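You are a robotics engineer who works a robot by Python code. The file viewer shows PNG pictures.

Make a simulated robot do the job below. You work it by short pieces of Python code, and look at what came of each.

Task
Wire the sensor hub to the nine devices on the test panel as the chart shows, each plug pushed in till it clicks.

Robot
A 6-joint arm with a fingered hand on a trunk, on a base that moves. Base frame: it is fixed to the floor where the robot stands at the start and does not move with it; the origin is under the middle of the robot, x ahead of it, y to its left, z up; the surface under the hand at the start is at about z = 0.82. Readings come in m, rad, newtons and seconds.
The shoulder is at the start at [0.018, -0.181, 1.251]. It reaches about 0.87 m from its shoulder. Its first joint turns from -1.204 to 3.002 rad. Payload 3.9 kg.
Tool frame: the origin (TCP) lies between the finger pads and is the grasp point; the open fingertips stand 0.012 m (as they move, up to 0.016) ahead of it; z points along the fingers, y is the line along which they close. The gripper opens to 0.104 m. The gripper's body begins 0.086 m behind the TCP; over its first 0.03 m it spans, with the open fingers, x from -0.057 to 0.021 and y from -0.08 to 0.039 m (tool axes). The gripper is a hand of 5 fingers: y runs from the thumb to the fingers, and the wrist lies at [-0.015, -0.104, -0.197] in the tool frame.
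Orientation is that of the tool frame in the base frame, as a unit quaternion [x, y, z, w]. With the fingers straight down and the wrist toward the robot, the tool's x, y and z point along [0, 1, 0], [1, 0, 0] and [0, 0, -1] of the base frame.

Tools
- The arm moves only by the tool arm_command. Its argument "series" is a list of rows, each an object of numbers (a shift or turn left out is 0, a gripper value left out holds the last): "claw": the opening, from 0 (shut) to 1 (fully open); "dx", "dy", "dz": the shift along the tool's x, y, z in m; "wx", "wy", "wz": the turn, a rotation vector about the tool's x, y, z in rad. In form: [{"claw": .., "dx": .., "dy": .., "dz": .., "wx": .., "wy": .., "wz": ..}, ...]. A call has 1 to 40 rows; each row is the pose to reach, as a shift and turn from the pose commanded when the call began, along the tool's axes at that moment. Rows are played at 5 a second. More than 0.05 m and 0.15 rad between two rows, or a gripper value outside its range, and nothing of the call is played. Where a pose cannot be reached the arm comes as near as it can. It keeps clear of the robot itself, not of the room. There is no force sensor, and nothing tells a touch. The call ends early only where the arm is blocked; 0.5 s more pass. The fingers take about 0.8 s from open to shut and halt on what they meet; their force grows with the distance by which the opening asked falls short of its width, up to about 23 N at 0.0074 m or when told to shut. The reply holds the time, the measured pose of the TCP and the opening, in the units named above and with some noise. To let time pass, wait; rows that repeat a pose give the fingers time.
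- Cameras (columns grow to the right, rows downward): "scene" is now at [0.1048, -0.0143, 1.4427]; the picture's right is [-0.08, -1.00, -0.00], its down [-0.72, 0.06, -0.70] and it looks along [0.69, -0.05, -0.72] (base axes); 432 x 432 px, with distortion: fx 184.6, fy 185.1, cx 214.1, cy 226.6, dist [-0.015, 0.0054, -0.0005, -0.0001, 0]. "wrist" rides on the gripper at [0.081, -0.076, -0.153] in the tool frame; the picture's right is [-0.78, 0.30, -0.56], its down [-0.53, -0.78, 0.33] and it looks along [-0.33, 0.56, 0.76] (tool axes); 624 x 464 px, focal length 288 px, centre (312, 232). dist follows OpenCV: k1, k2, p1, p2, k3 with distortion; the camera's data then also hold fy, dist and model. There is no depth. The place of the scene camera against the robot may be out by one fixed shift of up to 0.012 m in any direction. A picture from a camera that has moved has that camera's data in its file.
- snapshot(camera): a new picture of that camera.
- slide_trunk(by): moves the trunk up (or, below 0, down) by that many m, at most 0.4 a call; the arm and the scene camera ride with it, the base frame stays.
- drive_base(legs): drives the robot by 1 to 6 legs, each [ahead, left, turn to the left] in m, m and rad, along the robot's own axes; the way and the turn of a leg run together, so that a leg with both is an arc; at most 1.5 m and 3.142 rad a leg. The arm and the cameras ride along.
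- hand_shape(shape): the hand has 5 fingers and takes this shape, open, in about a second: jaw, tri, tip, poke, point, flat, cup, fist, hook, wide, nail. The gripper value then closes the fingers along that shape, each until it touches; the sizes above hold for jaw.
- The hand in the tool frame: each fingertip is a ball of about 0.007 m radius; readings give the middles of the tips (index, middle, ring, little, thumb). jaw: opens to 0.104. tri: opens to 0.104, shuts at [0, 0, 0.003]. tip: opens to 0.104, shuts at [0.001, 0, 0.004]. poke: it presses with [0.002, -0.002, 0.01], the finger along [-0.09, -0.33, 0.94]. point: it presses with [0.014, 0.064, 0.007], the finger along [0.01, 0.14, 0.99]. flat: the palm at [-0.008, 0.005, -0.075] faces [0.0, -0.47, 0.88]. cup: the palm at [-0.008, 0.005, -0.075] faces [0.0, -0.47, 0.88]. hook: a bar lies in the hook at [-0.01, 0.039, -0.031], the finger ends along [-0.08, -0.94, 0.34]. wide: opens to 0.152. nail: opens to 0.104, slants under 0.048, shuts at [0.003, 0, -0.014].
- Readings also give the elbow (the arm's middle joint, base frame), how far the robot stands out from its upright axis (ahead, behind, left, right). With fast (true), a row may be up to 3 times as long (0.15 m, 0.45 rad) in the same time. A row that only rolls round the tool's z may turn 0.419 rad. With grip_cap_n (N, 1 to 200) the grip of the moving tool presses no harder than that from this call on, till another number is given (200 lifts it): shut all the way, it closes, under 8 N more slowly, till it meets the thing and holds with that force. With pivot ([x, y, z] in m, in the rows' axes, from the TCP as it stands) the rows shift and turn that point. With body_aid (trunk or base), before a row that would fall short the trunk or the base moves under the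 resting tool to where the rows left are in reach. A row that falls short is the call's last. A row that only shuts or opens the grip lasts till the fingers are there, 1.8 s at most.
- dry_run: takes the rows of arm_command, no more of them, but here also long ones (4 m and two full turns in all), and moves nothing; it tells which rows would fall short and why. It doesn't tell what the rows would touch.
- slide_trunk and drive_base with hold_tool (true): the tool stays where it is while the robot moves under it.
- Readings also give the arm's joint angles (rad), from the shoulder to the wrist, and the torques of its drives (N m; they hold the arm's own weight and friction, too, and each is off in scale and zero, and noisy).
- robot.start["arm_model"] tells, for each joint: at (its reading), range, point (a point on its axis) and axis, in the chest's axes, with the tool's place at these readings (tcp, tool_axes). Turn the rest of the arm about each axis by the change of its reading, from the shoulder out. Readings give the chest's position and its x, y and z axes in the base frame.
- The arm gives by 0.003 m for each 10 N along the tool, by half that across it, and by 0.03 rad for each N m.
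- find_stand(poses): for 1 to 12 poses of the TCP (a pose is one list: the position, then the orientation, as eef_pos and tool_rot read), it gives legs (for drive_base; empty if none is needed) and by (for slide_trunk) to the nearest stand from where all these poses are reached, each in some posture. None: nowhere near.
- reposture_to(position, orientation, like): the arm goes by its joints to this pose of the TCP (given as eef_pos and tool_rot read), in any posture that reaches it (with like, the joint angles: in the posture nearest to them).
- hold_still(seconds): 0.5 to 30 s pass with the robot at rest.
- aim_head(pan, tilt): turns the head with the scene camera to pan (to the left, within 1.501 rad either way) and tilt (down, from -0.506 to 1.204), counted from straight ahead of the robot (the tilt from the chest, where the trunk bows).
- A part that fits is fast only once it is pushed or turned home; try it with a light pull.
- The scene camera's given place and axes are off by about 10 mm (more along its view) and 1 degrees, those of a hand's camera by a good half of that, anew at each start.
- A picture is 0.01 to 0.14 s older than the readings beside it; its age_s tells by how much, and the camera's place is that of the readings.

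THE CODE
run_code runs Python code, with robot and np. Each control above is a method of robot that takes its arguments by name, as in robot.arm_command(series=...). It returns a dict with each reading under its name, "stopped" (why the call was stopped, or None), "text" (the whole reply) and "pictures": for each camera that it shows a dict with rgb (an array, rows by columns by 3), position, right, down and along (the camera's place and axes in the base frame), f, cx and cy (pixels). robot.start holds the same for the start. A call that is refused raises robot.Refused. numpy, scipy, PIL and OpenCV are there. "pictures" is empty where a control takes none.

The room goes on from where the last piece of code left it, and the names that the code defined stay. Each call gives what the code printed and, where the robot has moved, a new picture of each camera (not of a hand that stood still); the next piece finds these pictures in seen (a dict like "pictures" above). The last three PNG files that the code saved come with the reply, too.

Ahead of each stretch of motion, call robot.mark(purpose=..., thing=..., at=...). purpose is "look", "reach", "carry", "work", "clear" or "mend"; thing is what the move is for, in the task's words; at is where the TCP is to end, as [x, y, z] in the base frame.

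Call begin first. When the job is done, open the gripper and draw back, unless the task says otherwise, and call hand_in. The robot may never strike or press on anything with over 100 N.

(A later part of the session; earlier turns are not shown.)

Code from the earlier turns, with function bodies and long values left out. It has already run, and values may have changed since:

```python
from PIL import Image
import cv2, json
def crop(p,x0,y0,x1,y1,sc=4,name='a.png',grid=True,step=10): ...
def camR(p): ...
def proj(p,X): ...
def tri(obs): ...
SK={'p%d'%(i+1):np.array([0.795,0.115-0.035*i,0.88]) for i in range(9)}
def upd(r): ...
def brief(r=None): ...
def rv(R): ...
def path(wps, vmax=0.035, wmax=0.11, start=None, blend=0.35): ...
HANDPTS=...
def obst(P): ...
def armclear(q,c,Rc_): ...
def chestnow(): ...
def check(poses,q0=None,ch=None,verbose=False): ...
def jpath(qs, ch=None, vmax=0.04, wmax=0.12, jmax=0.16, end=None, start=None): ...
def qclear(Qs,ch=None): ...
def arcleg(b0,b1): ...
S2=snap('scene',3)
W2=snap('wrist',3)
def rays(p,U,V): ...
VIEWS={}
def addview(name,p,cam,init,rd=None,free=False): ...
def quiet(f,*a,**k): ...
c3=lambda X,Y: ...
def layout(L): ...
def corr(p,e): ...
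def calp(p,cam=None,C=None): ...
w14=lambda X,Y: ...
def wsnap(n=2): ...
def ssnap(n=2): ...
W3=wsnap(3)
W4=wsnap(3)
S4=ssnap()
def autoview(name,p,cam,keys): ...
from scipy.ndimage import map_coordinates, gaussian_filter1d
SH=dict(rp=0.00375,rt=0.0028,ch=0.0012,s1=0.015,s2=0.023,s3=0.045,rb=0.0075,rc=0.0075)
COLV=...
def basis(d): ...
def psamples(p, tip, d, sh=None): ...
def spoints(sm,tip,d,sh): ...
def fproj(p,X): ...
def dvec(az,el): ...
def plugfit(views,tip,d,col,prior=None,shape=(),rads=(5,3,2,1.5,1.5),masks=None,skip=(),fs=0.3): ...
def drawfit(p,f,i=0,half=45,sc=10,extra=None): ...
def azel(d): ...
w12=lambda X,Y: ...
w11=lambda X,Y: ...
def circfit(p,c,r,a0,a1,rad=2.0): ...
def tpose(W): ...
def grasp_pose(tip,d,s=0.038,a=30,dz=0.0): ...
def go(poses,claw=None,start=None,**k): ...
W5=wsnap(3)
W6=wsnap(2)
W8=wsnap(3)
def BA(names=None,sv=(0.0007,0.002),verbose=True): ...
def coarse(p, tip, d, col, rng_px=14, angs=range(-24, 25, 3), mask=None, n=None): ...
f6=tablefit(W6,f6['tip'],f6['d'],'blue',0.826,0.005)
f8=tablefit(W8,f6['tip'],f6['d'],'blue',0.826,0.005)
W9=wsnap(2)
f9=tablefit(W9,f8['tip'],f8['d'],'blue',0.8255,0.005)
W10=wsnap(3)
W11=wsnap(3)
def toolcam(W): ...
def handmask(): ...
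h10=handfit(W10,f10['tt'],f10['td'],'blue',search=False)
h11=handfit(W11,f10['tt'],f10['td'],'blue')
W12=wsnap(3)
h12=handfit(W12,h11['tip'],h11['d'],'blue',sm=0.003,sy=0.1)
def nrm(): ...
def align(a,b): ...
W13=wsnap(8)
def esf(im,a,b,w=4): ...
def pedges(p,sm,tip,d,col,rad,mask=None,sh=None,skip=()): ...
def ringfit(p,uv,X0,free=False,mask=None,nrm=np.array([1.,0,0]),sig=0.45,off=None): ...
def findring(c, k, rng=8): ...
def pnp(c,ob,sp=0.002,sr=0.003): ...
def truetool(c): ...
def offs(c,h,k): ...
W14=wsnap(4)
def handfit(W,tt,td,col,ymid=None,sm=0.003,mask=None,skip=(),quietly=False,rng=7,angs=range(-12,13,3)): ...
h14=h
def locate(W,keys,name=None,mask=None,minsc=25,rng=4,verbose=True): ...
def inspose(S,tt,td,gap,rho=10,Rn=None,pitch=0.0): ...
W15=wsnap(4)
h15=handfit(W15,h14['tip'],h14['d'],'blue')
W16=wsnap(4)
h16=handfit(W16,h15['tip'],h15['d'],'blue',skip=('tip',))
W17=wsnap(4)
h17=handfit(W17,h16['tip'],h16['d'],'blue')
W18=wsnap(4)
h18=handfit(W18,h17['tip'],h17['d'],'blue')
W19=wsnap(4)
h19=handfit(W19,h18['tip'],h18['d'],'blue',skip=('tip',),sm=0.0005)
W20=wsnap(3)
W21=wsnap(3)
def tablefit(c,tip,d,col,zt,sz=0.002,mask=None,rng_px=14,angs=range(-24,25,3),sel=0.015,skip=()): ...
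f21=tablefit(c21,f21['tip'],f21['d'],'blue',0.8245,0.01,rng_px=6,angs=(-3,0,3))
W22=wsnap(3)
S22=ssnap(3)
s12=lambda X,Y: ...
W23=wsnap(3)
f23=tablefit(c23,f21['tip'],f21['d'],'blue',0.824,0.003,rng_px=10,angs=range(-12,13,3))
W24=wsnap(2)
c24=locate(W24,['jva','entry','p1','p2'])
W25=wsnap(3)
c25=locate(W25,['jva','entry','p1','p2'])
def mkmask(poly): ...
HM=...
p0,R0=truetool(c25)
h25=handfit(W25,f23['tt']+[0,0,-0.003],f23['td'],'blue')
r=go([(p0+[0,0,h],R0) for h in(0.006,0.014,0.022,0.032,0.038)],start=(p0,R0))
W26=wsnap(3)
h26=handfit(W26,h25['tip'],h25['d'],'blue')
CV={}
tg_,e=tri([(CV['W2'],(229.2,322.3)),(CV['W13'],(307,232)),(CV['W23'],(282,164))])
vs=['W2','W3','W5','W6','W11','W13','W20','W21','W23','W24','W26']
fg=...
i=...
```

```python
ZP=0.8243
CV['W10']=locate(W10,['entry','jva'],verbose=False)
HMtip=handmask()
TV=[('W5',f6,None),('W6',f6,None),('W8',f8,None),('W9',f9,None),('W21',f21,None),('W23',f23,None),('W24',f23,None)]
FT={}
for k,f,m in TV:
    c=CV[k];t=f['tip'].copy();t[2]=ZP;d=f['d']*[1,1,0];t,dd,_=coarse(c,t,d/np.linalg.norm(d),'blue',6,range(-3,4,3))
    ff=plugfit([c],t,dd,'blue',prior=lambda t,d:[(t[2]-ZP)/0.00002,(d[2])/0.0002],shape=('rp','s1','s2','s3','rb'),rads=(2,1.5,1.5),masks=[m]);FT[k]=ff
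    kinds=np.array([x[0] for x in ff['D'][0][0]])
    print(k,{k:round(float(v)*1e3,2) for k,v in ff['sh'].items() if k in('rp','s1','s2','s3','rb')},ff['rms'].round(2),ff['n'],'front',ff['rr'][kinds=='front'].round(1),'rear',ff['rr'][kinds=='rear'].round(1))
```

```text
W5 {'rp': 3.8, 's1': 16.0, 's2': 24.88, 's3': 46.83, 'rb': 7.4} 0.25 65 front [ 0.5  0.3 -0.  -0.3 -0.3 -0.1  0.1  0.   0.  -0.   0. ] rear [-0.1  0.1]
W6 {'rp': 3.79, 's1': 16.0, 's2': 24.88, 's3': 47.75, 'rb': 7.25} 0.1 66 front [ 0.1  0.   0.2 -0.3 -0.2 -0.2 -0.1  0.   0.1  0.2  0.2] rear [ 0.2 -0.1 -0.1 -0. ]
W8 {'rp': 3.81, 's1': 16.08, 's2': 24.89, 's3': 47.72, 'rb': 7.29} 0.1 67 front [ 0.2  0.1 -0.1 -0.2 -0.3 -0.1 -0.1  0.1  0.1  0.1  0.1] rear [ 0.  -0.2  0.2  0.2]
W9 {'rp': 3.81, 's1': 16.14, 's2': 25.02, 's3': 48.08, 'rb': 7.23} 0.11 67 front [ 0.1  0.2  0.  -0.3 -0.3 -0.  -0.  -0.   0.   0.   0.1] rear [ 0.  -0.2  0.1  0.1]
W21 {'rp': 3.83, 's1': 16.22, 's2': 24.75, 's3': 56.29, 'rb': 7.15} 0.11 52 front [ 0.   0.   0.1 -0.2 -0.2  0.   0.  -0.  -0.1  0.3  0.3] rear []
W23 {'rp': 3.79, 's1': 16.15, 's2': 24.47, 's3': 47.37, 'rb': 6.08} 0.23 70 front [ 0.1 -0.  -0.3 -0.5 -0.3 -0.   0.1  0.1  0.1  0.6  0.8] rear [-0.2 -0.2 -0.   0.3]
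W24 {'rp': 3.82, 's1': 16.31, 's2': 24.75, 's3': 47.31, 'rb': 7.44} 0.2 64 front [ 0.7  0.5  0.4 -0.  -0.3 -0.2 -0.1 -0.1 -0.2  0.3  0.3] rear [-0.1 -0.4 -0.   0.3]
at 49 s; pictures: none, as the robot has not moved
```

```python
EP=dict(g=1.0,cmin=14,sat=225)
def pedges(p,sm,tip,d,col,rad,mask=None,sh=None,skip=()):
    im0=p['rgb'].astype(float);uv=fproj(p,spoints(sm,tip,d,sh or SH));ts=np.arange(-rad-2,rad+2.01,0.25);keep=[];E=[];Wt=[]
    H,W=im0.shape[:2];x0,y0=np.clip(uv.min(0)-12,0,[W-2,H-2]).astype(int);x1,y1=np.clip(uv.max(0)+12,2,[W,H]).astype(int)
    if x1-x0<3 or y1-y0<3: return [],np.zeros((0,2)),np.zeros(0)
    sub=im0[y0:y1,x0:x1];ch=[np.ascontiguousarray(sub[...,k]) for k in range(3)];cg=[128*(c/128)**EP['g'] for c in ch];i0=len(ts)//2
    for i,(x,q) in enumerate(zip(sm,uv)):
        if x[0] in skip or not(3<q[0]<W-4 and 3<q[1]<H-4): continue
        n=x[4];tt=np.array([-n[1],n[0]])
        if mask is not None and not all(mask[int(round(q[1]+k*n[1])),int(round(q[0]+k*n[0]))] for k in(-2,0,2)): continue
        o=np.array([-0.5,0,0.5])[:,None];yy=q[1]-y0+ts*n[1]+o*tt[1];xx=q[0]-x0+ts*n[0]+o*tt[0]
        P=np.array([map_coordinates(c,[yy,xx],order=1,mode='nearest').mean(0) for c in ch]);G=np.array([map_coordinates(c,[yy,xx],order=1,mode='nearest').mean(0) for c in cg])
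        dv=P[:,i0-7:i0-4].mean(1)-P[:,i0+5:i0+8].mean(1);ref=-np.ones(3) if x[0] in('pin','tip','base') else COLV[col]
        if dv@ref/np.linalg.norm(ref)<8: continue
        u=dv/np.linalg.norm(dv)
        g0=-gaussian_filter1d(u@P,1.5,order=1,mode='nearest')*4;gr=-gaussian_filter1d(u@G,1.5,order=1,mode='nearest')*4
        j=np.where(np.abs(ts)<=rad,gr*np.exp(-0.5*(ts/(1.5*rad))**2),-1e9).argmax()
        if g0[j]<EP['cmin'] or gr[j]<=0 or abs(ts[j])>=rad: continue
        w=np.clip(gr[max(j-6,0):j+7]-0.4*gr[j],0,None);t0=(w*ts[max(j-6,0):j+7]).sum()/w.sum()
        keep.append(i);E.append(q+t0*n);Wt.append(min(1,g0[j]/35)*(0.35 if P[:,i0-8:i0+9].min(0).max()>EP['sat'] else 1))
    return [sm[i] for i in keep],np.array(E),np.array(Wt)
SH0=dict(SH)
for g_ in(1.0,1.4,1.8,2.2):
    EP['g']=g_;SH.update(SH0);S=[];R_=[]
    for k,f,m in TV:
        ff=plugfit([CV[k]],FT[k]['tip'],FT[k]['d'],'blue',prior=lambda t,d:[(t[2]-ZP)/0.00002,(d[2])/0.0002],shape=('rp','s1','s2','s3','rb'),rads=(1.5,1.5),skip=('rear',) if k=='W21' else ())
        S.append([ff['sh'][x] for x in('rp','s1','s2','s3','rb')]);R_.append(ff['rms'])
    S=np.array(S);SH.update(dict(zip(('rp','s1','s2','s3','rb'),np.median(S,0))));print('gamma',g_,(np.median(S,0)*1e3).round(2),(S.std(0)*1e3).round(2),np.round(R_,2))
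    for skip in[(),('base',),('rear',),('base','rear')]:
        o=[]
        for k,f,m in TV:
            ff=plugfit([CV[k]],FT[k]['tip'],FT[k]['d'],'blue',rads=(1.5,1.5),skip=skip+(('rear',) if k=='W21' else ()));o.append([(ff['tip'][2]-ZP)*1e3,np.degrees(ff['d'][2])])
        o=np.array(o);print('   ',skip,o[:,0].round(1),o[:,1].round(1))
```

```text
gamma 1.0 [ 3.81 16.15 24.88 47.31  7.28] [0.02 0.11 0.16 1.43 0.43] [0.23 0.09 0.09 0.09 0.09 0.27 0.19]
    () [ 1.4  0.7  1.3  1.8 -0.2 -0.8  0.4] [-1.7 -1.2 -1.6 -1.2 -0.2  1.  -1. ]
    ('base',) [1.2 0.7 1.4 1.8 1.4 1.4 0.5] [-1.6 -1.  -1.8 -1.1 -1.6 -3.6 -2.5]
    ('rear',) [ 1.8  0.4  0.8  1.  -0.2 -1.4  1.5] [-2.1 -0.9 -1.1 -0.4 -0.2  1.5 -2.4]
    ('base', 'rear') [1.8 0.1 0.8 0.7 1.4 2.2 1.7] [-2.2 -0.4 -1.1  0.1 -1.6 -4.3 -3.5]
gamma 1.4 [ 3.85 16.27 24.91 47.29  7.31] [0.02 0.11 0.17 0.7  0.46] [0.22 0.1  0.09 0.1  0.1  0.32 0.18]
    () [ 1.3  0.8  1.3  1.8  0.1 -0.6  0.4] [-1.7 -1.3 -1.5 -1.1 -0.2  0.9 -0.6]
    ('base',) [1.2 0.7 1.4 1.8 1.7 1.3 0.4] [-1.6 -1.  -1.8 -1.1 -1.6 -3.5 -2.4]
    ('rear',) [ 1.9  0.5  0.8  1.   0.1 -1.   1.2] [-2.2 -1.  -1.  -0.3 -0.2  1.2 -1.7]
    ('base', 'rear') [2.  0.2 0.8 0.7 1.7 1.9 1.3] [-2.3 -0.5 -1.1  0.1 -1.6 -4.  -3. ]
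gamma 1.8 [ 3.88 16.36 24.93 47.22  7.34] [0.02 0.12 0.18 0.43 0.49] [0.22 0.1  0.1  0.11 0.11 0.37 0.19]
    () [ 1.3  0.8  1.2  1.8  0.3 -0.5  0.4] [-1.6 -1.3 -1.4 -1.  -0.2  1.1 -0.1]
    ('base',) [1.2 0.7 1.5 1.9 2.  0.6 0.3] [-1.5 -1.  -1.8 -1.1 -1.7 -2.6 -2.2]
    ('rear',) [ 2.   0.5  0.7  0.9  0.3 -0.7  1. ] [-2.2 -1.  -0.8 -0.1 -0.2  1.2 -0.8]
    ('base', 'rear') [2.  0.3 0.8 0.7 2.  1.4 0.9] [-2.3 -0.5 -1.   0.2 -1.7 -3.4 -2.6]
gamma 2.2 [ 3.91 16.46 24.95 47.69  7.37] [0.02 0.12 0.18 0.5  0.52] [0.22 0.11 0.11 0.12 0.12 0.4  0.2 ]
    () [ 2.   0.2  0.6  1.3  0.7  0.1 -0. ] [-2.2 -0.6 -0.6 -0.5 -0.4  0.3  0.7]
    ('base',) [ 2.1  0.1  0.7  1.3  1.8  0.7 -0.4] [-2.4 -0.2 -0.8 -0.4 -1.5 -2.8 -1.5]
    ('rear',) [2.  0.6 0.7 0.9 0.7 0.5 0.7] [-2.2 -1.  -0.7 -0.1 -0.4 -0.4 -0.1]
    ('base', 'rear') [2.1 0.4 0.9 0.6 1.8 0.9 0.4] [-2.4 -0.5 -0.9  0.3 -1.5 -3.  -2.1]
at 49 s; pictures: none, as the robot has not moved
```

```python
EP['g']=2.2
for k in('rp','s1','s2','rb'): SH[k]*=1.004
SH['s3']=0.0476;print(SH)
o=[plugfit([CV[k]],FT[k]['tip'],FT[k]['d'],'blue',rads=(1.5,1.5),skip=('rear',)) for k,f,m in TV];print([((x['tip'][2]-ZP)*1e3).round(1) for x in o],[azel(x['d'])[1] for x in o])
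for nm,W,h in[('10',W10,h10),('11',W11,h11),('12',W12,h12),('13',W13,h14),('14',W14,h14),('15',W15,h15),('16',W16,h16),('17',W17,h17),('18',W18,h18),('19',W19,h19)]:
    print(nm,end=' ');hh=handfit(W,h['tip'],h['d'],'blue',mask=HMtip,skip=('rear',),sm=0.01)
    if int(nm)>=13: offs(locate(W,['ready','p1','p2'],verbose=False),hh,'jva')
h25=handfit(W25,h25['tip'],h25['d'],'blue',skip=('rear',),sm=0.01);h26=handfit(W26,h26['tip'],h26['d'],'blue',skip=('rear',),sm=0.01)
```

```text
{'rp': np.float64(0.00392787072234582), 'rt': 0.0028, 'ch': 0.0012, 's1': np.float64(0.01652777725016757), 's2': np.float64(0.02504691829612281), 's3': 0.0476, 'rb': np.float64(0.007396315366533489), 'rc': 0.0075}
[np.float64(1.3), np.float64(-0.1), np.float64(0.0), np.float64(0.2), np.float64(-0.2), np.float64(-0.4), np.float64(0.1)] [np.float64(-2.3), np.float64(-1.0), np.float64(-0.7), np.float64(-0.1), np.float64(-0.4), np.float64(-0.0), np.float64(-0.2)]
10 in hand tip [30.9 -1.1 25.6] mid [-1.8 -2.4  6.3] yaw 1.9 tilt 30.6 n 49 rms 0.14 sd 0.8
11 in hand tip [30.7 -3.6 26. ] mid [-2.5 -2.4  7.6] yaw -1.7 tilt 29.1 n 49 rms 0.15 sd 0.67
12 in hand tip [31.4 -1.5 26.2] mid [-2.1 -2.2  8.3] yaw 1.1 tilt 28.2 n 53 rms 0.14 sd 0.58
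13 in hand tip [32.1  1.4 25.1] mid [-2.  -1.7  8.7] yaw 4.6 tilt 25.7 n 56 rms 0.21 sd 0.59
tip vs jva: gap 18.6 left -1.9 up 2.6 | axis yaw -4.8 pitch 1.7
14 in hand tip [32.4  1.3 24.4] mid [-1.8 -1.9  8.2] yaw 4.8 tilt 25.4 n 52 rms 0.18 sd 0.57
tip vs jva: gap 8.6 left -0.1 up 4.8 | axis yaw -3.9 pitch -3.1
15 in hand tip [31.1 -0.3 25.6] mid [-2.5 -1.9  8. ] yaw 2.3 tilt 27.7 n 45 rms 0.17 sd 0.72
tip vs jva: gap 4.4 left 2.4 up -0.8 | axis yaw 2.8 pitch -3.0
16 in hand tip [29.2 -2.  24.4] mid [-4.8 -1.6  7.6] yaw -0.5 tilt 26.3 n 46 rms 0.16 sd 0.74
tip vs jva: gap 0.1 left 1.0 up 0.9 | axis yaw 5.4 pitch -1.2
17 in hand tip [31.1  2.7 23.7] mid [-3.8 -1.2  9.2] yaw 5.9 tilt 22.7 n 48 rms 0.20 sd 0.55
tip vs jva: gap -0.2 left -2.9 up 2.5 | axis yaw -1.6 pitch 1.3
18 in hand tip [30.8  2.3 22.9] mid [-3.9 -2.   7.9] yaw 6.5 tilt 23.4 n 49 rms 0.21 sd 0.57
tip vs jva: gap -0.3 left -0.9 up 1.8 | axis yaw -2.1 pitch 0.4
19 in hand tip [29.7  3.  21.6] mid [-5.9 -1.2  9. ] yaw 6.3 tilt 19.6 n 46 rms 0.19 sd 0.55
tip vs jva: gap -0.1 left -0.1 up 1.7 | axis yaw -2.6 pitch 4.1
in hand tip [40.4 -3.9  8.3] mid [ 6.3 -2.2 -8.4] yaw -2.6 tilt 26.2 n 53 rms 0.26 sd 0.64
in hand tip [39.8 -4.   9.7] mid [ 5.9 -2.2 -7.5] yaw -2.8 tilt 26.9 n 58 rms 0.21 sd 0.4
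at 49 s; pictures: none, as the robot has not moved
```

```python
def boxdraw(S,c,lo,hi,half=22,sc=16):
    cs=calp(S);Rr=camR(c);P=np.array([[x,y,z] for x in(lo[0],hi[0]) for y in(lo[1],hi[1]) for z in(lo[2],hi[2])]);uv=proj(cs,P@Rr.T+c['position']);o=proj(cs,c['position'])
    x0,y0=(o-half).astype(int);im=crop(S,x0,y0,x0+2*half,y0+2*half,sc,None);T=lambda q:tuple(((q-[x0,y0]+.5)*sc).astype(int).tolist())
    for i in range(8):
        for j in range(i):
            if (P[i]!=P[j]).sum()==1: cv2.line(im,T(uv[i]),T(uv[j]),(0,255,0),1)
    cv2.drawMarker(im,T(o),(255,0,0),0,14,1);return im
S26=ssnap(3);lo,hi=(-0.015,-0.0125,-0.024),(0.015,0.0125,0.0)
Image.fromarray(np.vstack([np.hstack([boxdraw(S2,calp(W2),lo,hi),boxdraw(S4,calp(W4),lo,hi)]),np.hstack([boxdraw(S22,calp(W22),lo,hi),boxdraw(S26,calp(W26),lo,hi)])])).save('a.png')
```

```text
at 49 s; pictures: a.png
```

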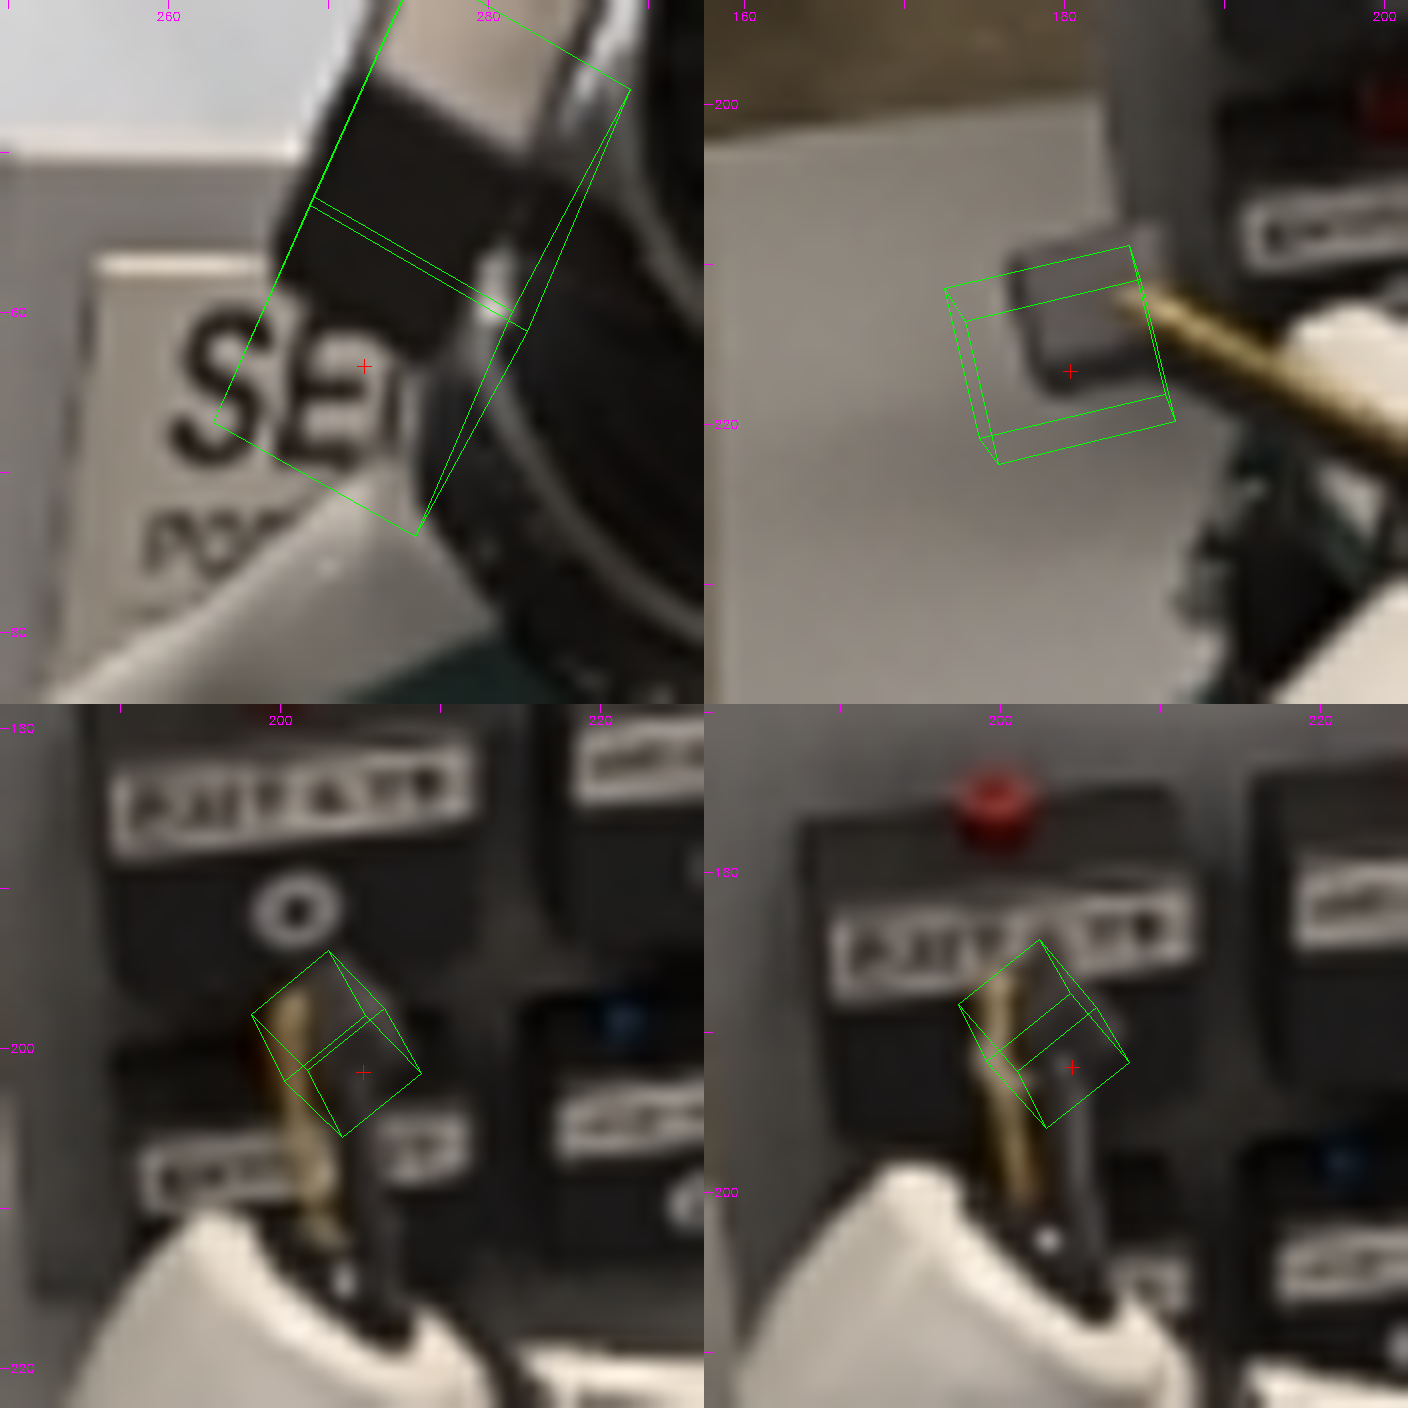

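```python
HANDPTS[0]=((0.083,-0.08,-0.165),0.018)
tp=truetool(CV['W26'])
tg=inspose(SK['jva'],h26['tip'],h26['d'],0.011,rho=15,pitch=1.0)
PP=path([tg],start=tp,vmax=0.014,wmax=0.07);print(check(PP));r=go(PP,start=tp);print(r['fingertips'])
def look(k,keys,h,col,name=None,skip=('rear',),sm=0.003,n=3,show=True):
    W=wsnap(n);c=locate(W,keys,name);hh=handfit(W,h['tip'],h['d'],col,skip=skip,sm=sm);tp=offs(c,hh,k)
    if show: Image.fromarray(drawfit(hh['cW'],hh,0,55,10,extra=[proj(c,SK[k])])).save('a.png')
    return W,c,hh,tp
W27,c27,h27,tp=look('jva',['ready','jva','p1','p2'],h26,'blue','W27')
```

```text
{'ok': True, 'marg': np.float64(0.26), 'step': np.float64(0.1), 'arm': np.float64(0.082), 'hand': np.float64(0.034), 'q': array([ 0.26,  0.55,  0.  ,  1.52, -0.01, -1.62,  2.25])}
go n=7 err mm [ 1.7 -2.2 -1.5] rot [3. 2. 5.] t 51.2 stop None p [0.7322, 0.2599, 0.8579] gap 0.0092 q [0.262, 0.538, 0.0, 1.548, -0.03, -1.644, 2.246] base [0.0652, 0.4827, 0.524]
[[0.0023, 0.0112, -0.0136], [-0.0079, -0.003, -0.0559], [-0.0251, -0.0062, -0.0632], [-0.0359, -0.0066, -0.0679], [0.0031, -0.0141, -0.015]]
rings {'ready': 0.01, 'jva': 0.02, 'p1': 0.05, 'p2': 0.02} e [-0.5 -0.1  1.5 -1.3  1.8  0.7]
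in hand tip [40.  -3.8  9.2] mid [ 6.3 -2.5 -8.2] yaw -1.9 tilt 27.3 n 58 rms 0.23 sd 0.41
tip vs jva: gap 11.7 left -1.5 up 0.9 | axis yaw -0.6 pitch 0.3
at 51 s; pictures: scene, wrist, a.png
```

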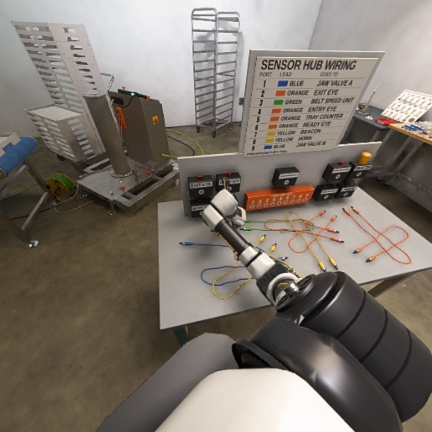

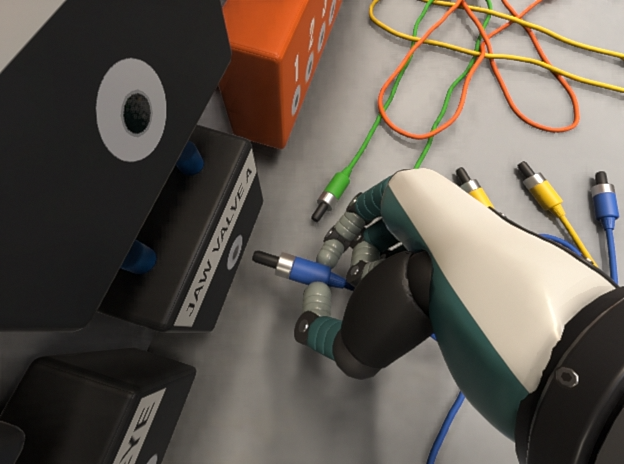

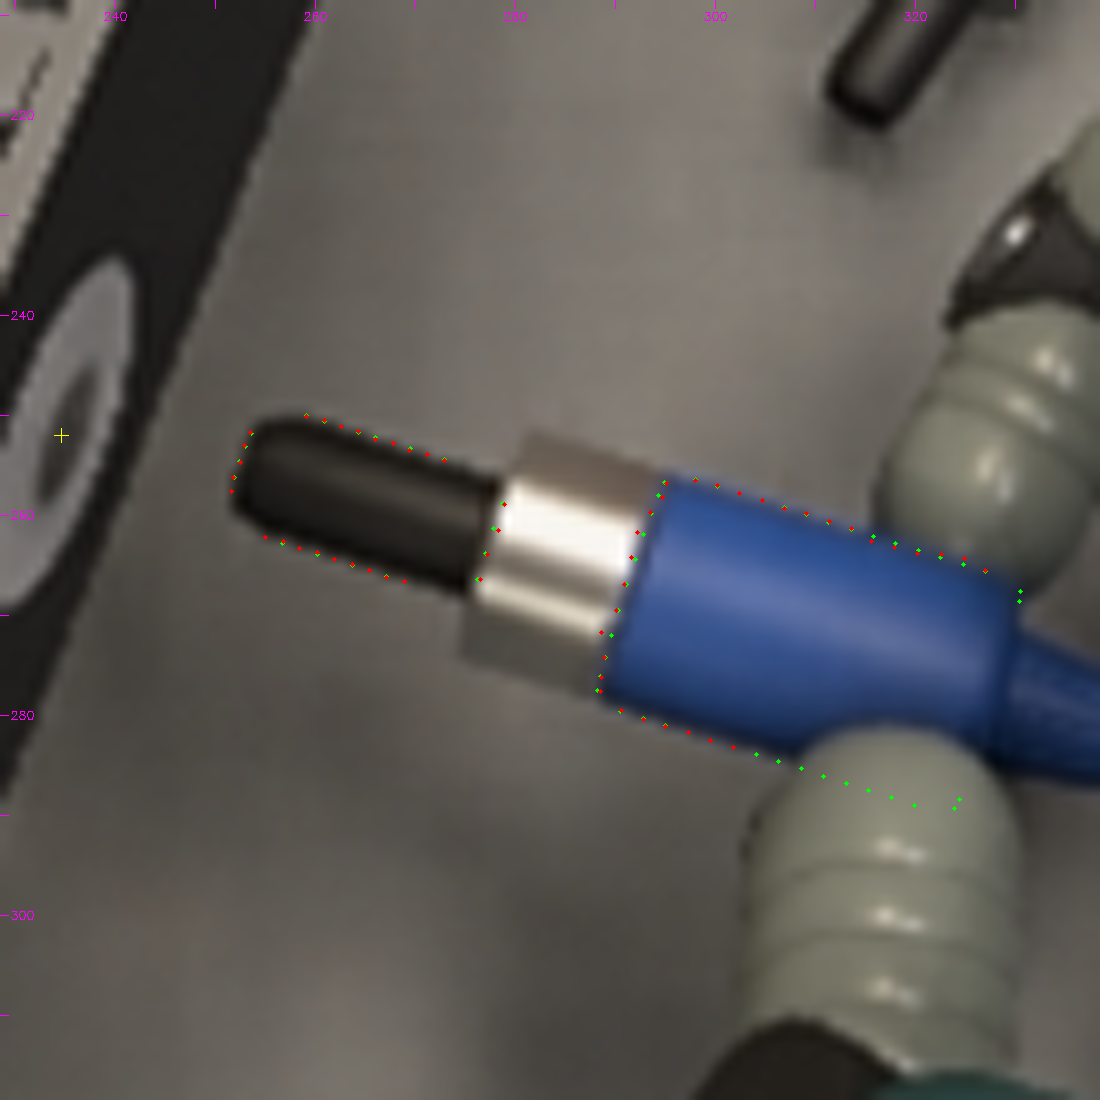

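```python
robot.mark(purpose='work',thing='blue plug into jaw valve A',at=[0.762,0.26,0.857])
def axes(): n=nrm();return n,np.cross([0,0,1.],n),np.array([0,0,1.])
def tipoff(tp,h,k):
    n,e1,up=axes();e=tp[0]+tp[1]@h['tip']-SK[k];return np.array([-e@n,e@e1,e[2]])
def step(tp,fwd,left=0,up_=0,nf=3,hold=1,**k):
    n,e1,up=axes();p0,R0=tp;s=left*e1+up_*up
    PP=[(p0+s*min(1,(i+1)/max(1,nf-1))+fwd*n*(i+1)/nf,R0) for i in range(nf)];PP+=[PP[-1]]*hold
    r=go(PP,start=tp,**k);print('  tips',r['fingertips'][0],r['fingertips'][4],'tq',r['joint torques']);return r
o=tipoff(tp,h27,'jva');step(tp,o[0]-0.0025,-o[1],-o[2],hold=0)
W28,c28,h28,tp=look('jva',['ready','p1','p2'],h27,'blue')
```

```text
go n=3 err mm [-1.4 -4.4 -1.1] rot [0. 1. 3.] t 52.2 stop None p [0.7438, 0.2625, 0.8571] gap 0.0092 q [0.3, 0.522, 0.0, 1.496, -0.045, -1.625, 2.229] base [0.0652, 0.4826, 0.524]
  tips [0.0023, 0.0112, -0.0136] [0.0031, -0.0141, -0.015] tq [12.38, 9.9, -0.3, 5.6, -1.32, -0.06, 0.07]
rings {'ready': 0.0, 'p1': 0.04, 'p2': 0.02} e [-0.2  0.1  0.3 -1.8 -0.8 -0.1]
in hand tip [39.7 -3.5  9.7] mid [ 6.2 -2.5 -8.1] yaw -1.5 tilt 28.0 n 58 rms 0.22 sd 0.42
tip vs jva: gap 2.2 left 1.2 up -1.3 | axis yaw -0.8 pitch -0.4
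at 52 s; pictures: scene, wrist, a.png
```

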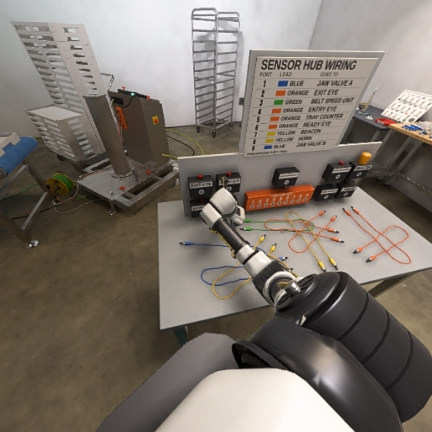

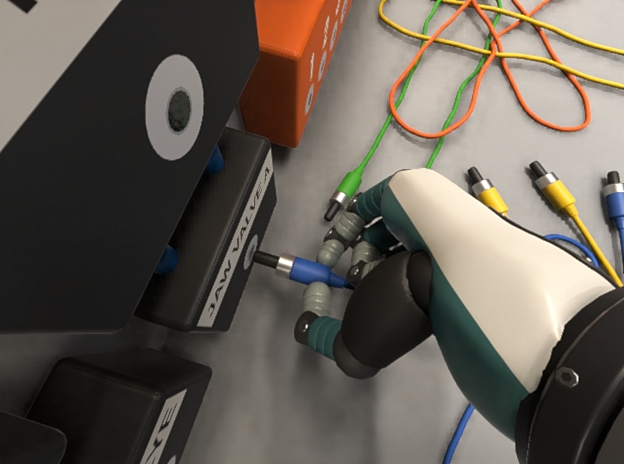

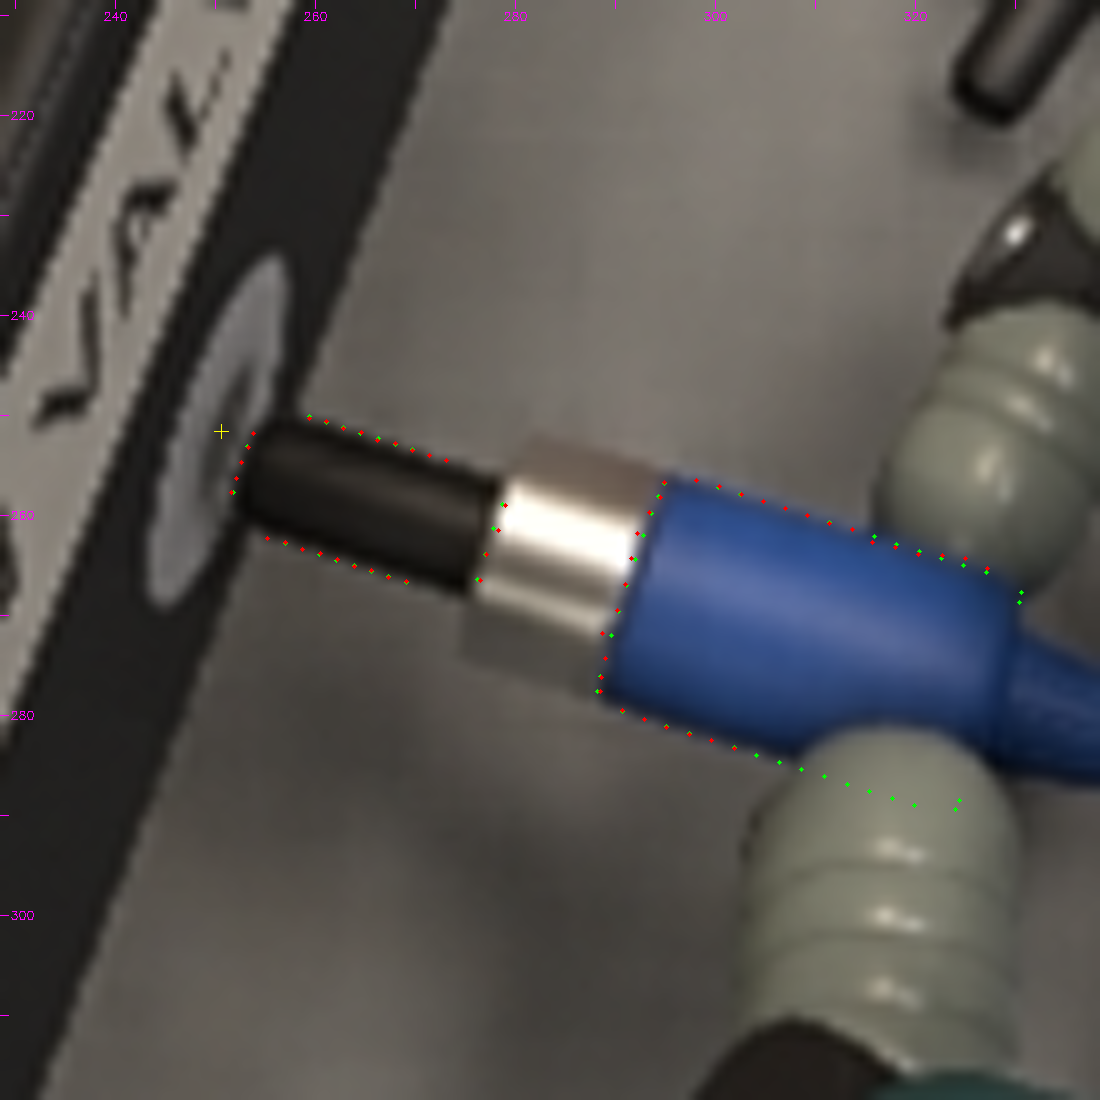

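```python
def plugmask(h,W,grow=2):
    c=toolcam(W);m=np.zeros((464,624),np.uint8);e1,e2=basis(h['d']);a=np.linspace(0,2*np.pi,20);U=np.outer(np.cos(a),e1)+np.outer(np.sin(a),e2)
    for (sa_,ra),(sb_,rb_) in[((0,0.003),(0.0015,0.0039)),((0.0015,0.0039),(0.017,0.0039)),((0.016,0.0076),(0.048,0.0076))]:
        P=np.vstack([h['tip']-sa_*h['d']+ra*U,h['tip']-sb_*h['d']+rb_*U]);uv=fproj(c,P)
        cv2.fillConvexPoly(m,cv2.convexHull((uv*16).astype(np.int32)),1,shift=4)
    return cv2.dilate(m,cv2.getStructuringElement(cv2.MORPH_ELLIPSE,(2*grow+1,2*grow+1)))==0
def locate2(W,keys,k,h,name=None,verbose=True):
    m=plugmask(h,W,1);c=locate(W,[x for x in keys if x!=k],mask=m,verbose=False);ob=dict(c['ob']);c0=calp(W)
    uv=fproj(c,SK[k][None])[0]
    if len(ob)<1:
        g=findring(c0,k,4);uv=g[0] if g else uv
    f=ringfit(c,uv,SK[k],nrm=nrm(),mask=m)
    if f is not None: f=ringfit(c,f['uv'],SK[k],nrm=nrm(),mask=m)
    if f is not None and f['con']>15 and f['rms']<0.2*f['con']+3 and np.linalg.norm(f['uv']-uv)<6: ob[k]=f['uv']
    if not ob: print('NO RINGS');return c
    c,s=pnp(c0,ob);res=(s.fun[:2*len(ob)]*0.12).reshape(-1,2);c['ob']=ob;c['cov']=np.linalg.inv(s.jac.T@s.jac)
    if verbose: print('rings',{k:round(float(np.linalg.norm(x)),2) for k,x in zip(ob,res)},'e',(s.x*1e3).round(1),'sd z %.1f'%(np.sqrt(c['cov'][2,2])*1e3))
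    if name: VIEWS[name]=dict(p=W,cam='w',ob=ob,rd=W.get('rd'))
    return c
def look(k,keys,h,col,name=None,skip=('rear',),sm=0.003,n=3,show=True,W=None):
    W=W or wsnap(n);hh=handfit(W,h['tip'],h['d'],col,skip=skip,sm=sm);c=locate2(W,keys,k,hh,name);tp=offs(c,hh,k)
    if show: Image.fromarray(drawfit(hh['cW'],hh,0,55,10,extra=[proj(c,SK[k])])).save('a.png')
    return W,c,hh,tp
_,c27,_,tp27=look('jva',['ready','p1','p2'],h27,'blue',W=W27)
_,c28,h28,tp=look('jva',['ready','p1','p2'],h27,'blue',W=W28)
print((tp[0]-tp27[0])*1e3,(tpose(W28)[0]-tpose(W27)[0])*1e3)
```

```text
in hand tip [40.  -3.8  9.2] mid [ 6.3 -2.5 -8.2] yaw -1.9 tilt 27.3 n 58 rms 0.23 sd 0.41
rings {'ready': 0.0, 'p1': 0.06, 'p2': 0.03, 'jva': 0.02} e [-0.5 -0.1  1.5 -1.2  1.6  0.8] sd z 0.1
tip vs jva: gap 11.7 left -1.5 up 0.9 | axis yaw -0.6 pitch 0.3
in hand tip [39.7 -3.5  9.7] mid [ 6.2 -2.5 -8.1] yaw -1.5 tilt 28.0 n 58 rms 0.22 sd 0.42
rings {'ready': 0.01, 'p1': 0.04, 'p2': 0.02, 'jva': 0.01} e [-0.1  0.1  0.2 -2.  -0.7 -0.7] sd z 0.1
tip vs jva: gap 2.3 left 1.3 up -1.2 | axis yaw -0.7 pitch -0.5
[ 9.4597  2.9738 -1.5621] [ 9.5349  2.2676 -2.7051]
at 52 s; pictures: a.png
```

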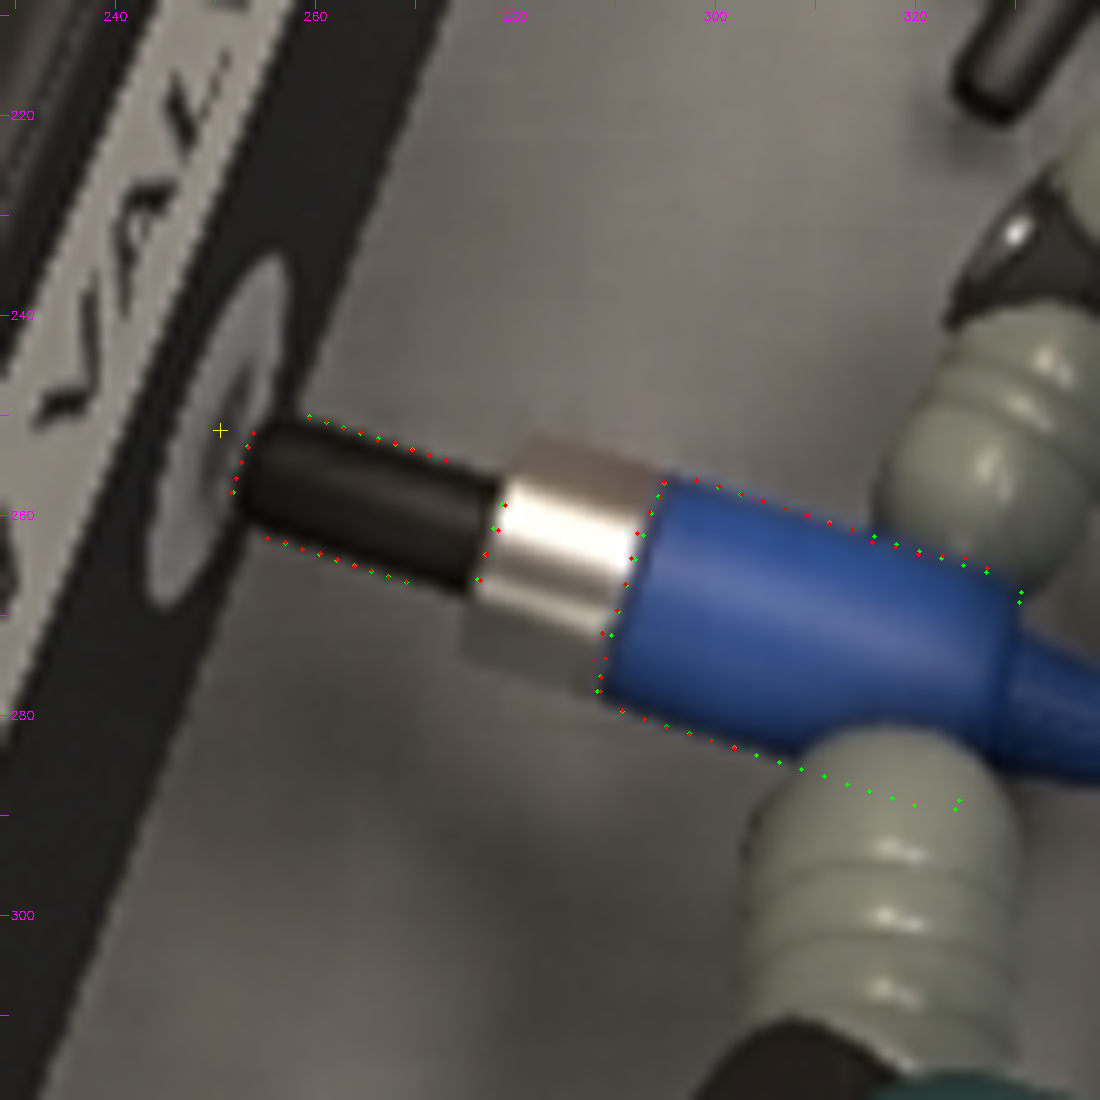

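```python
step(tp,0.0012,-0.0013,0.001,nf=2,hold=0)
W29,c29,h29,tp2=look('jva',['ready','p1','p2'],h28,'blue');print((tp2[0]-tp[0])*1e3);tp=tp2
```

```text
go n=2 err mm [-2.2 -2.1 -2.4] rot [ 1. -4.  1.] t 53.1 stop None p [0.7461, 0.2602, 0.8588] gap 0.0092 q [0.307, 0.525, 0.0, 1.485, -0.044, -1.621, 2.225] base [0.0652, 0.4826, 0.524]
  tips [0.0023, 0.0112, -0.0136] [0.0031, -0.0141, -0.015] tq [12.28, 9.28, -0.4, 5.54, -1.4, 0.06, 0.01]
in hand tip [40.  -3.7  9.4] mid [ 6.1 -2.4 -7.8] yaw -2.1 tilt 26.9 n 58 rms 0.24 sd 0.42
rings {'ready': 0.01, 'p1': 0.08, 'p2': 0.08, 'jva': 0.02} e [ 0.8 -1.5  1.  -1.8  1.8 -0.2] sd z 0.1
tip vs jva: gap 0.0 left -0.9 up -0.0 | axis yaw -0.6 pitch 0.7
[ 2.1866 -2.2354  0.8314]
at 53 s; pictures: scene, wrist, a.png
```

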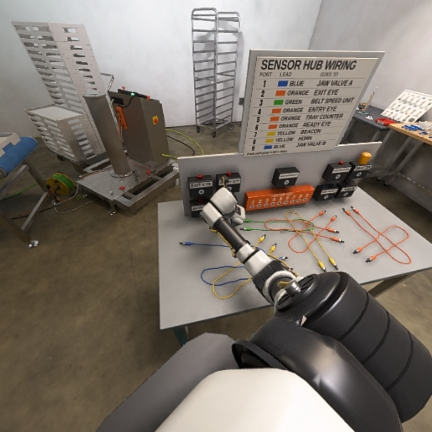

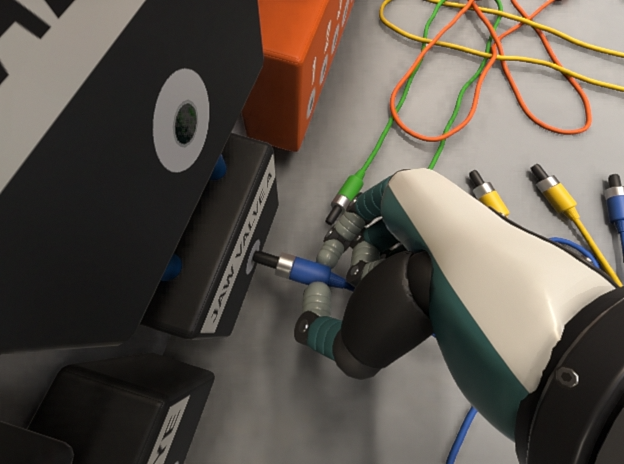

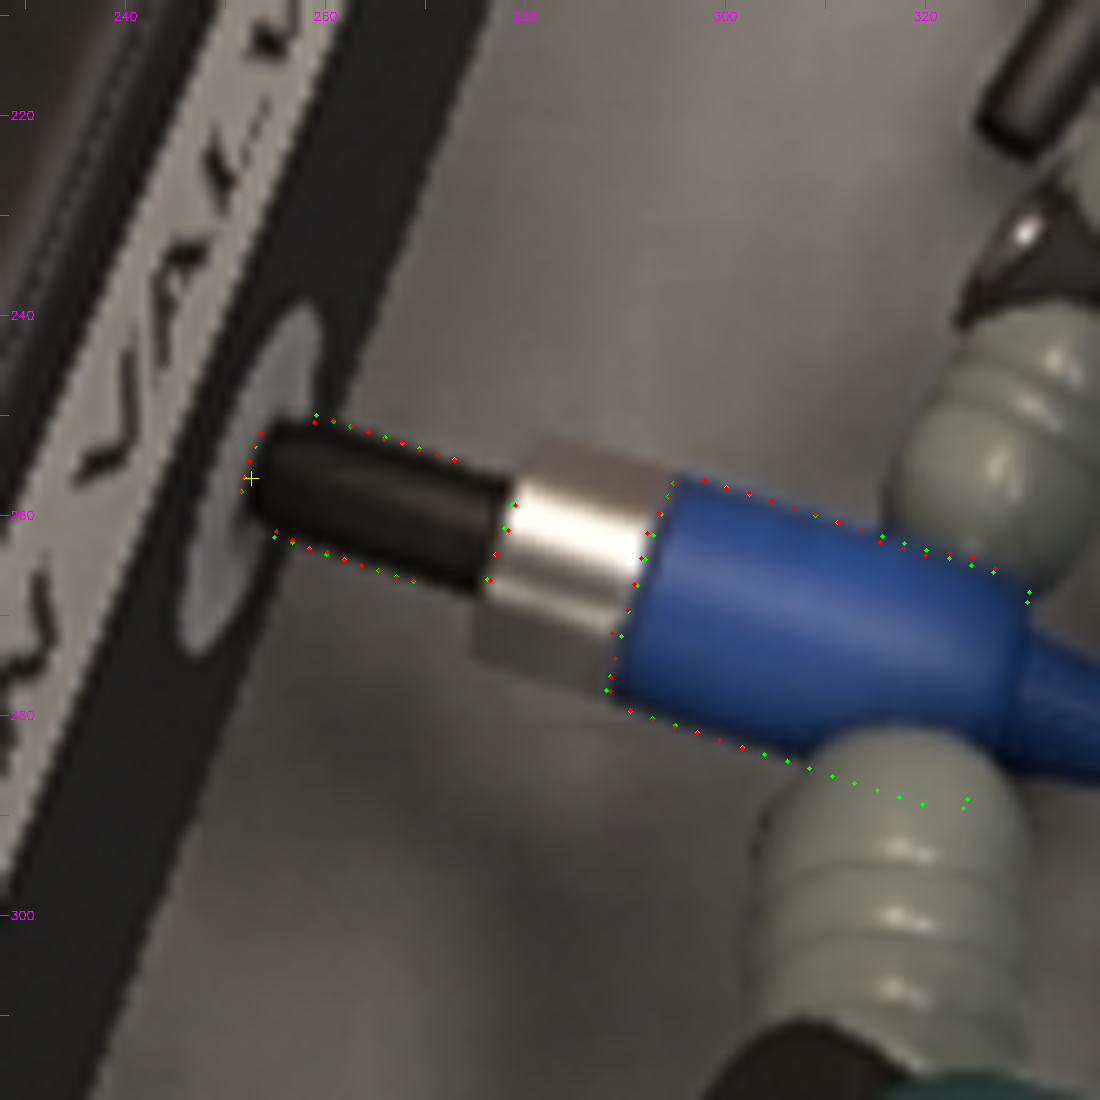

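```python
n,e1,up=axes();p0,R0=tp;s=0.0006*e1
r=go([(p0+s,R0),(p0+s+0.001*n,R0),(p0+s+0.0025*n,R0),(p0+s+0.004*n,R0)],start=tp);print(r['fingertips'],r['joint torques'])
W30,c30,h30,tp2=look('jva',['ready','p1','p2'],h29,'blue',skip=('rear','tip'),sm=0.0005);print((tp2[0]-tp[0])*1e3);tp=tp2
```

```text
go n=4 err mm [ 0.6 -2.8 -1.7] rot [-1. -3.  1.] t 54.2 stop None p [0.7482, 0.2606, 0.8579] gap 0.0092 q [0.319, 0.524, 0.0, 1.47, -0.047, -1.614, 2.22] base [0.0652, 0.4826, 0.524]
[[0.0023, 0.0112, -0.0136], [-0.0079, -0.003, -0.0559], [-0.0251, -0.0062, -0.0632], [-0.0359, -0.0066, -0.0679], [0.0031, -0.0141, -0.015]] [12.5, 9.84, -0.51, 5.51, -1.39, 0.34, 0.14]
in hand tip [37.9 -2.6 12.1] mid [ 5.8 -2.5 -8.3] yaw -0.1 tilt 32.4 n 53 rms 0.20 sd 0.72
rings {'ready': 0.01, 'p1': 0.06, 'p2': 0.04, 'jva': 0.02} e [ 0.8  0.1 -0.8 -1.8  1.4 -0.9] sd z 0.1
tip vs jva: gap -2.7 left -0.6 up -3.3 | axis yaw -1.1 pitch -5.1
[3.3332 0.6775 0.1783]
at 54 s; pictures: scene, wrist, a.png
```

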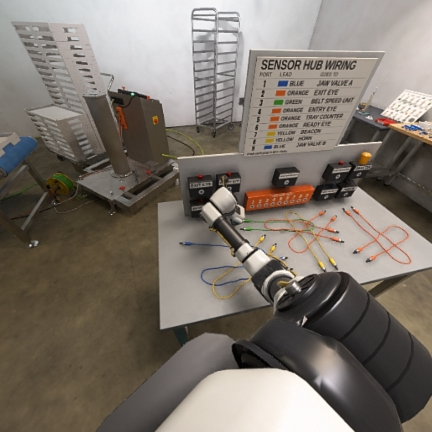

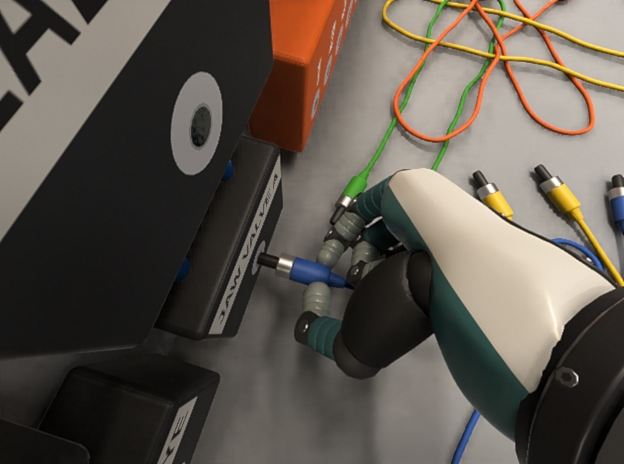

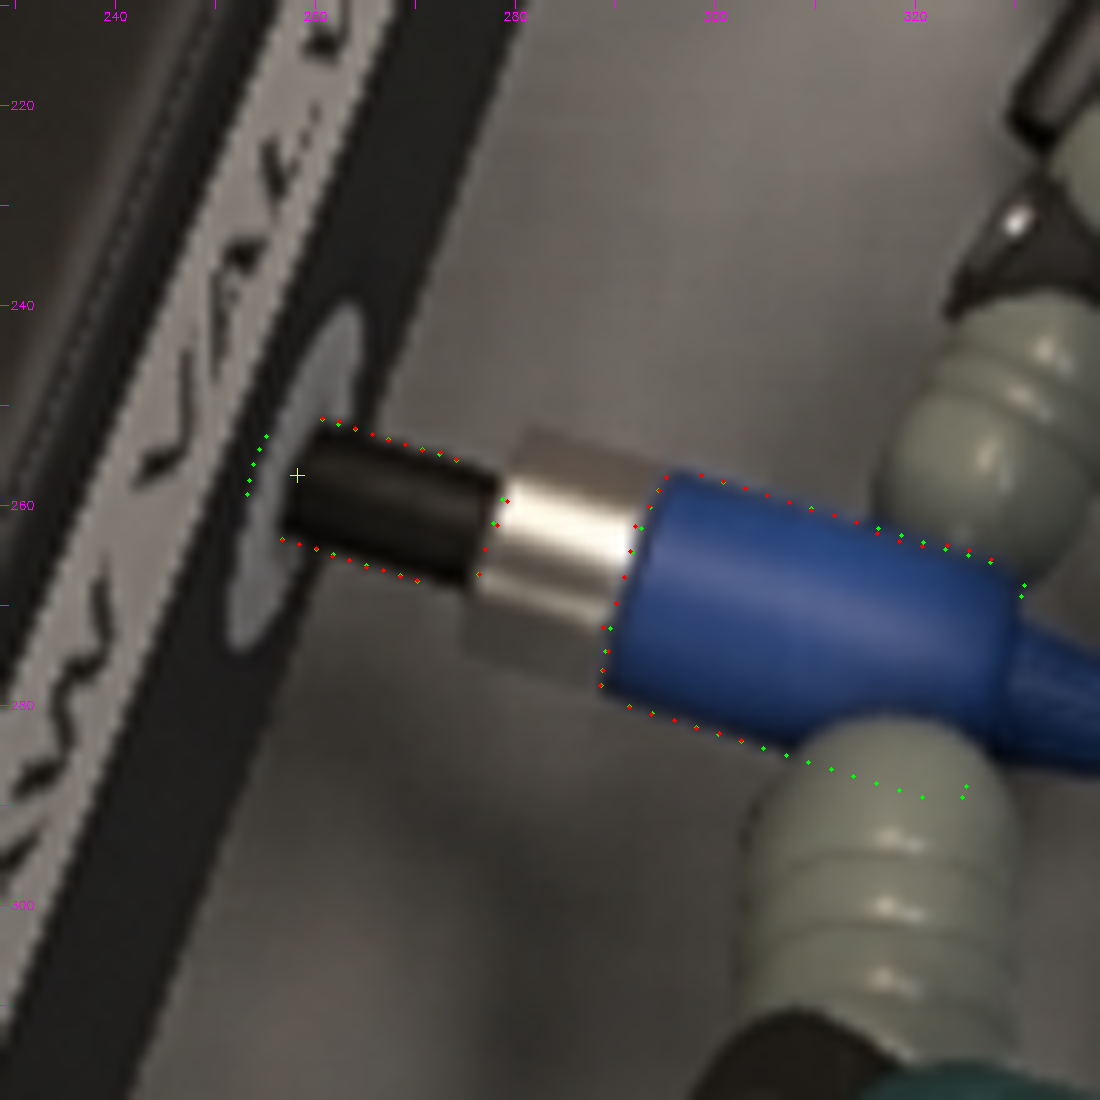

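```python
def slipfit(W,h,col):
    # plug in the socket: only slide and yaw are fitted, depth and tilt are held
    c=toolcam(W);tt,td=h['tip'],h['d'];nn=np.array([-td[2],0,td[0]])/np.hypot(td[0],td[2])
    t,dd,sc=coarse(c,tt,td,col,rng_px=9,angs=range(-9,10,3),n=nn)
    f=plugfit([c],t,dd,col,prior=lambda t,d:[((t-0.038*d)-(tt-0.038*td))@nn/0.0001,d@nn/0.002],rads=(2,1.5,1.5),masks=[HM],skip=('rear','tip','pin'));f['cW']=c
    f['mid']=f['tip']-0.038*f['d'];return f
def look2(k,keys,h,col,n=2,show=True):
    W=wsnap(n);hh=slipfit(W,h,col);c=locate(W,keys,verbose=False);tp=truetool(c);o=tipoff(tp,hh,k)*1e3
    dep=-(tipoff(tp,dict(tip=hh['tip']-0.016*hh['d']),k)*1e3)[0]+16
    print('depth %.1f | slip %.1f yaw %.1f | tip left %.1f up %.1f | rms %.2f rings %d'%(dep,-(hh['mid']-(h['tip']-0.038*h['d']))@h['d']*1e3,np.degrees(hh['d'][1]-h['d'][1]),o[1],o[2],hh['rms'],len(c['ob'])))
    if show: Image.fromarray(drawfit(hh['cW'],hh,0,55,9,extra=[proj(c,SK[k])])).save('a.png')
    return W,c,hh,tp,dep
step(tp,0.008,nf=4,hold=0)
W31,c31,h31,tp,dep=look2('jva',['ready','p1','p2'],h29,'blue')
```

```text
go n=4 err mm [ 0.6 -1.7 -0.9] rot [ 0. -4.  1.] t 55.5 stop None p [0.7556, 0.2597, 0.8573] gap 0.0092 q [0.346, 0.517, 0.0, 1.429, -0.058, -1.597, 2.21] base [0.0652, 0.4826, 0.524]
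  tips [0.0023, 0.0112, -0.0136] [0.0021, -0.0135, -0.0153] tq [13.94, 9.14, -0.33, 5.95, -1.49, 0.69, 0.13]
depth 9.3 | slip 1.6 yaw -2.4 | tip left 0.7 up 0.4 | rms 0.25 rings 3
at 56 s; pictures: scene, wrist, a.png
```

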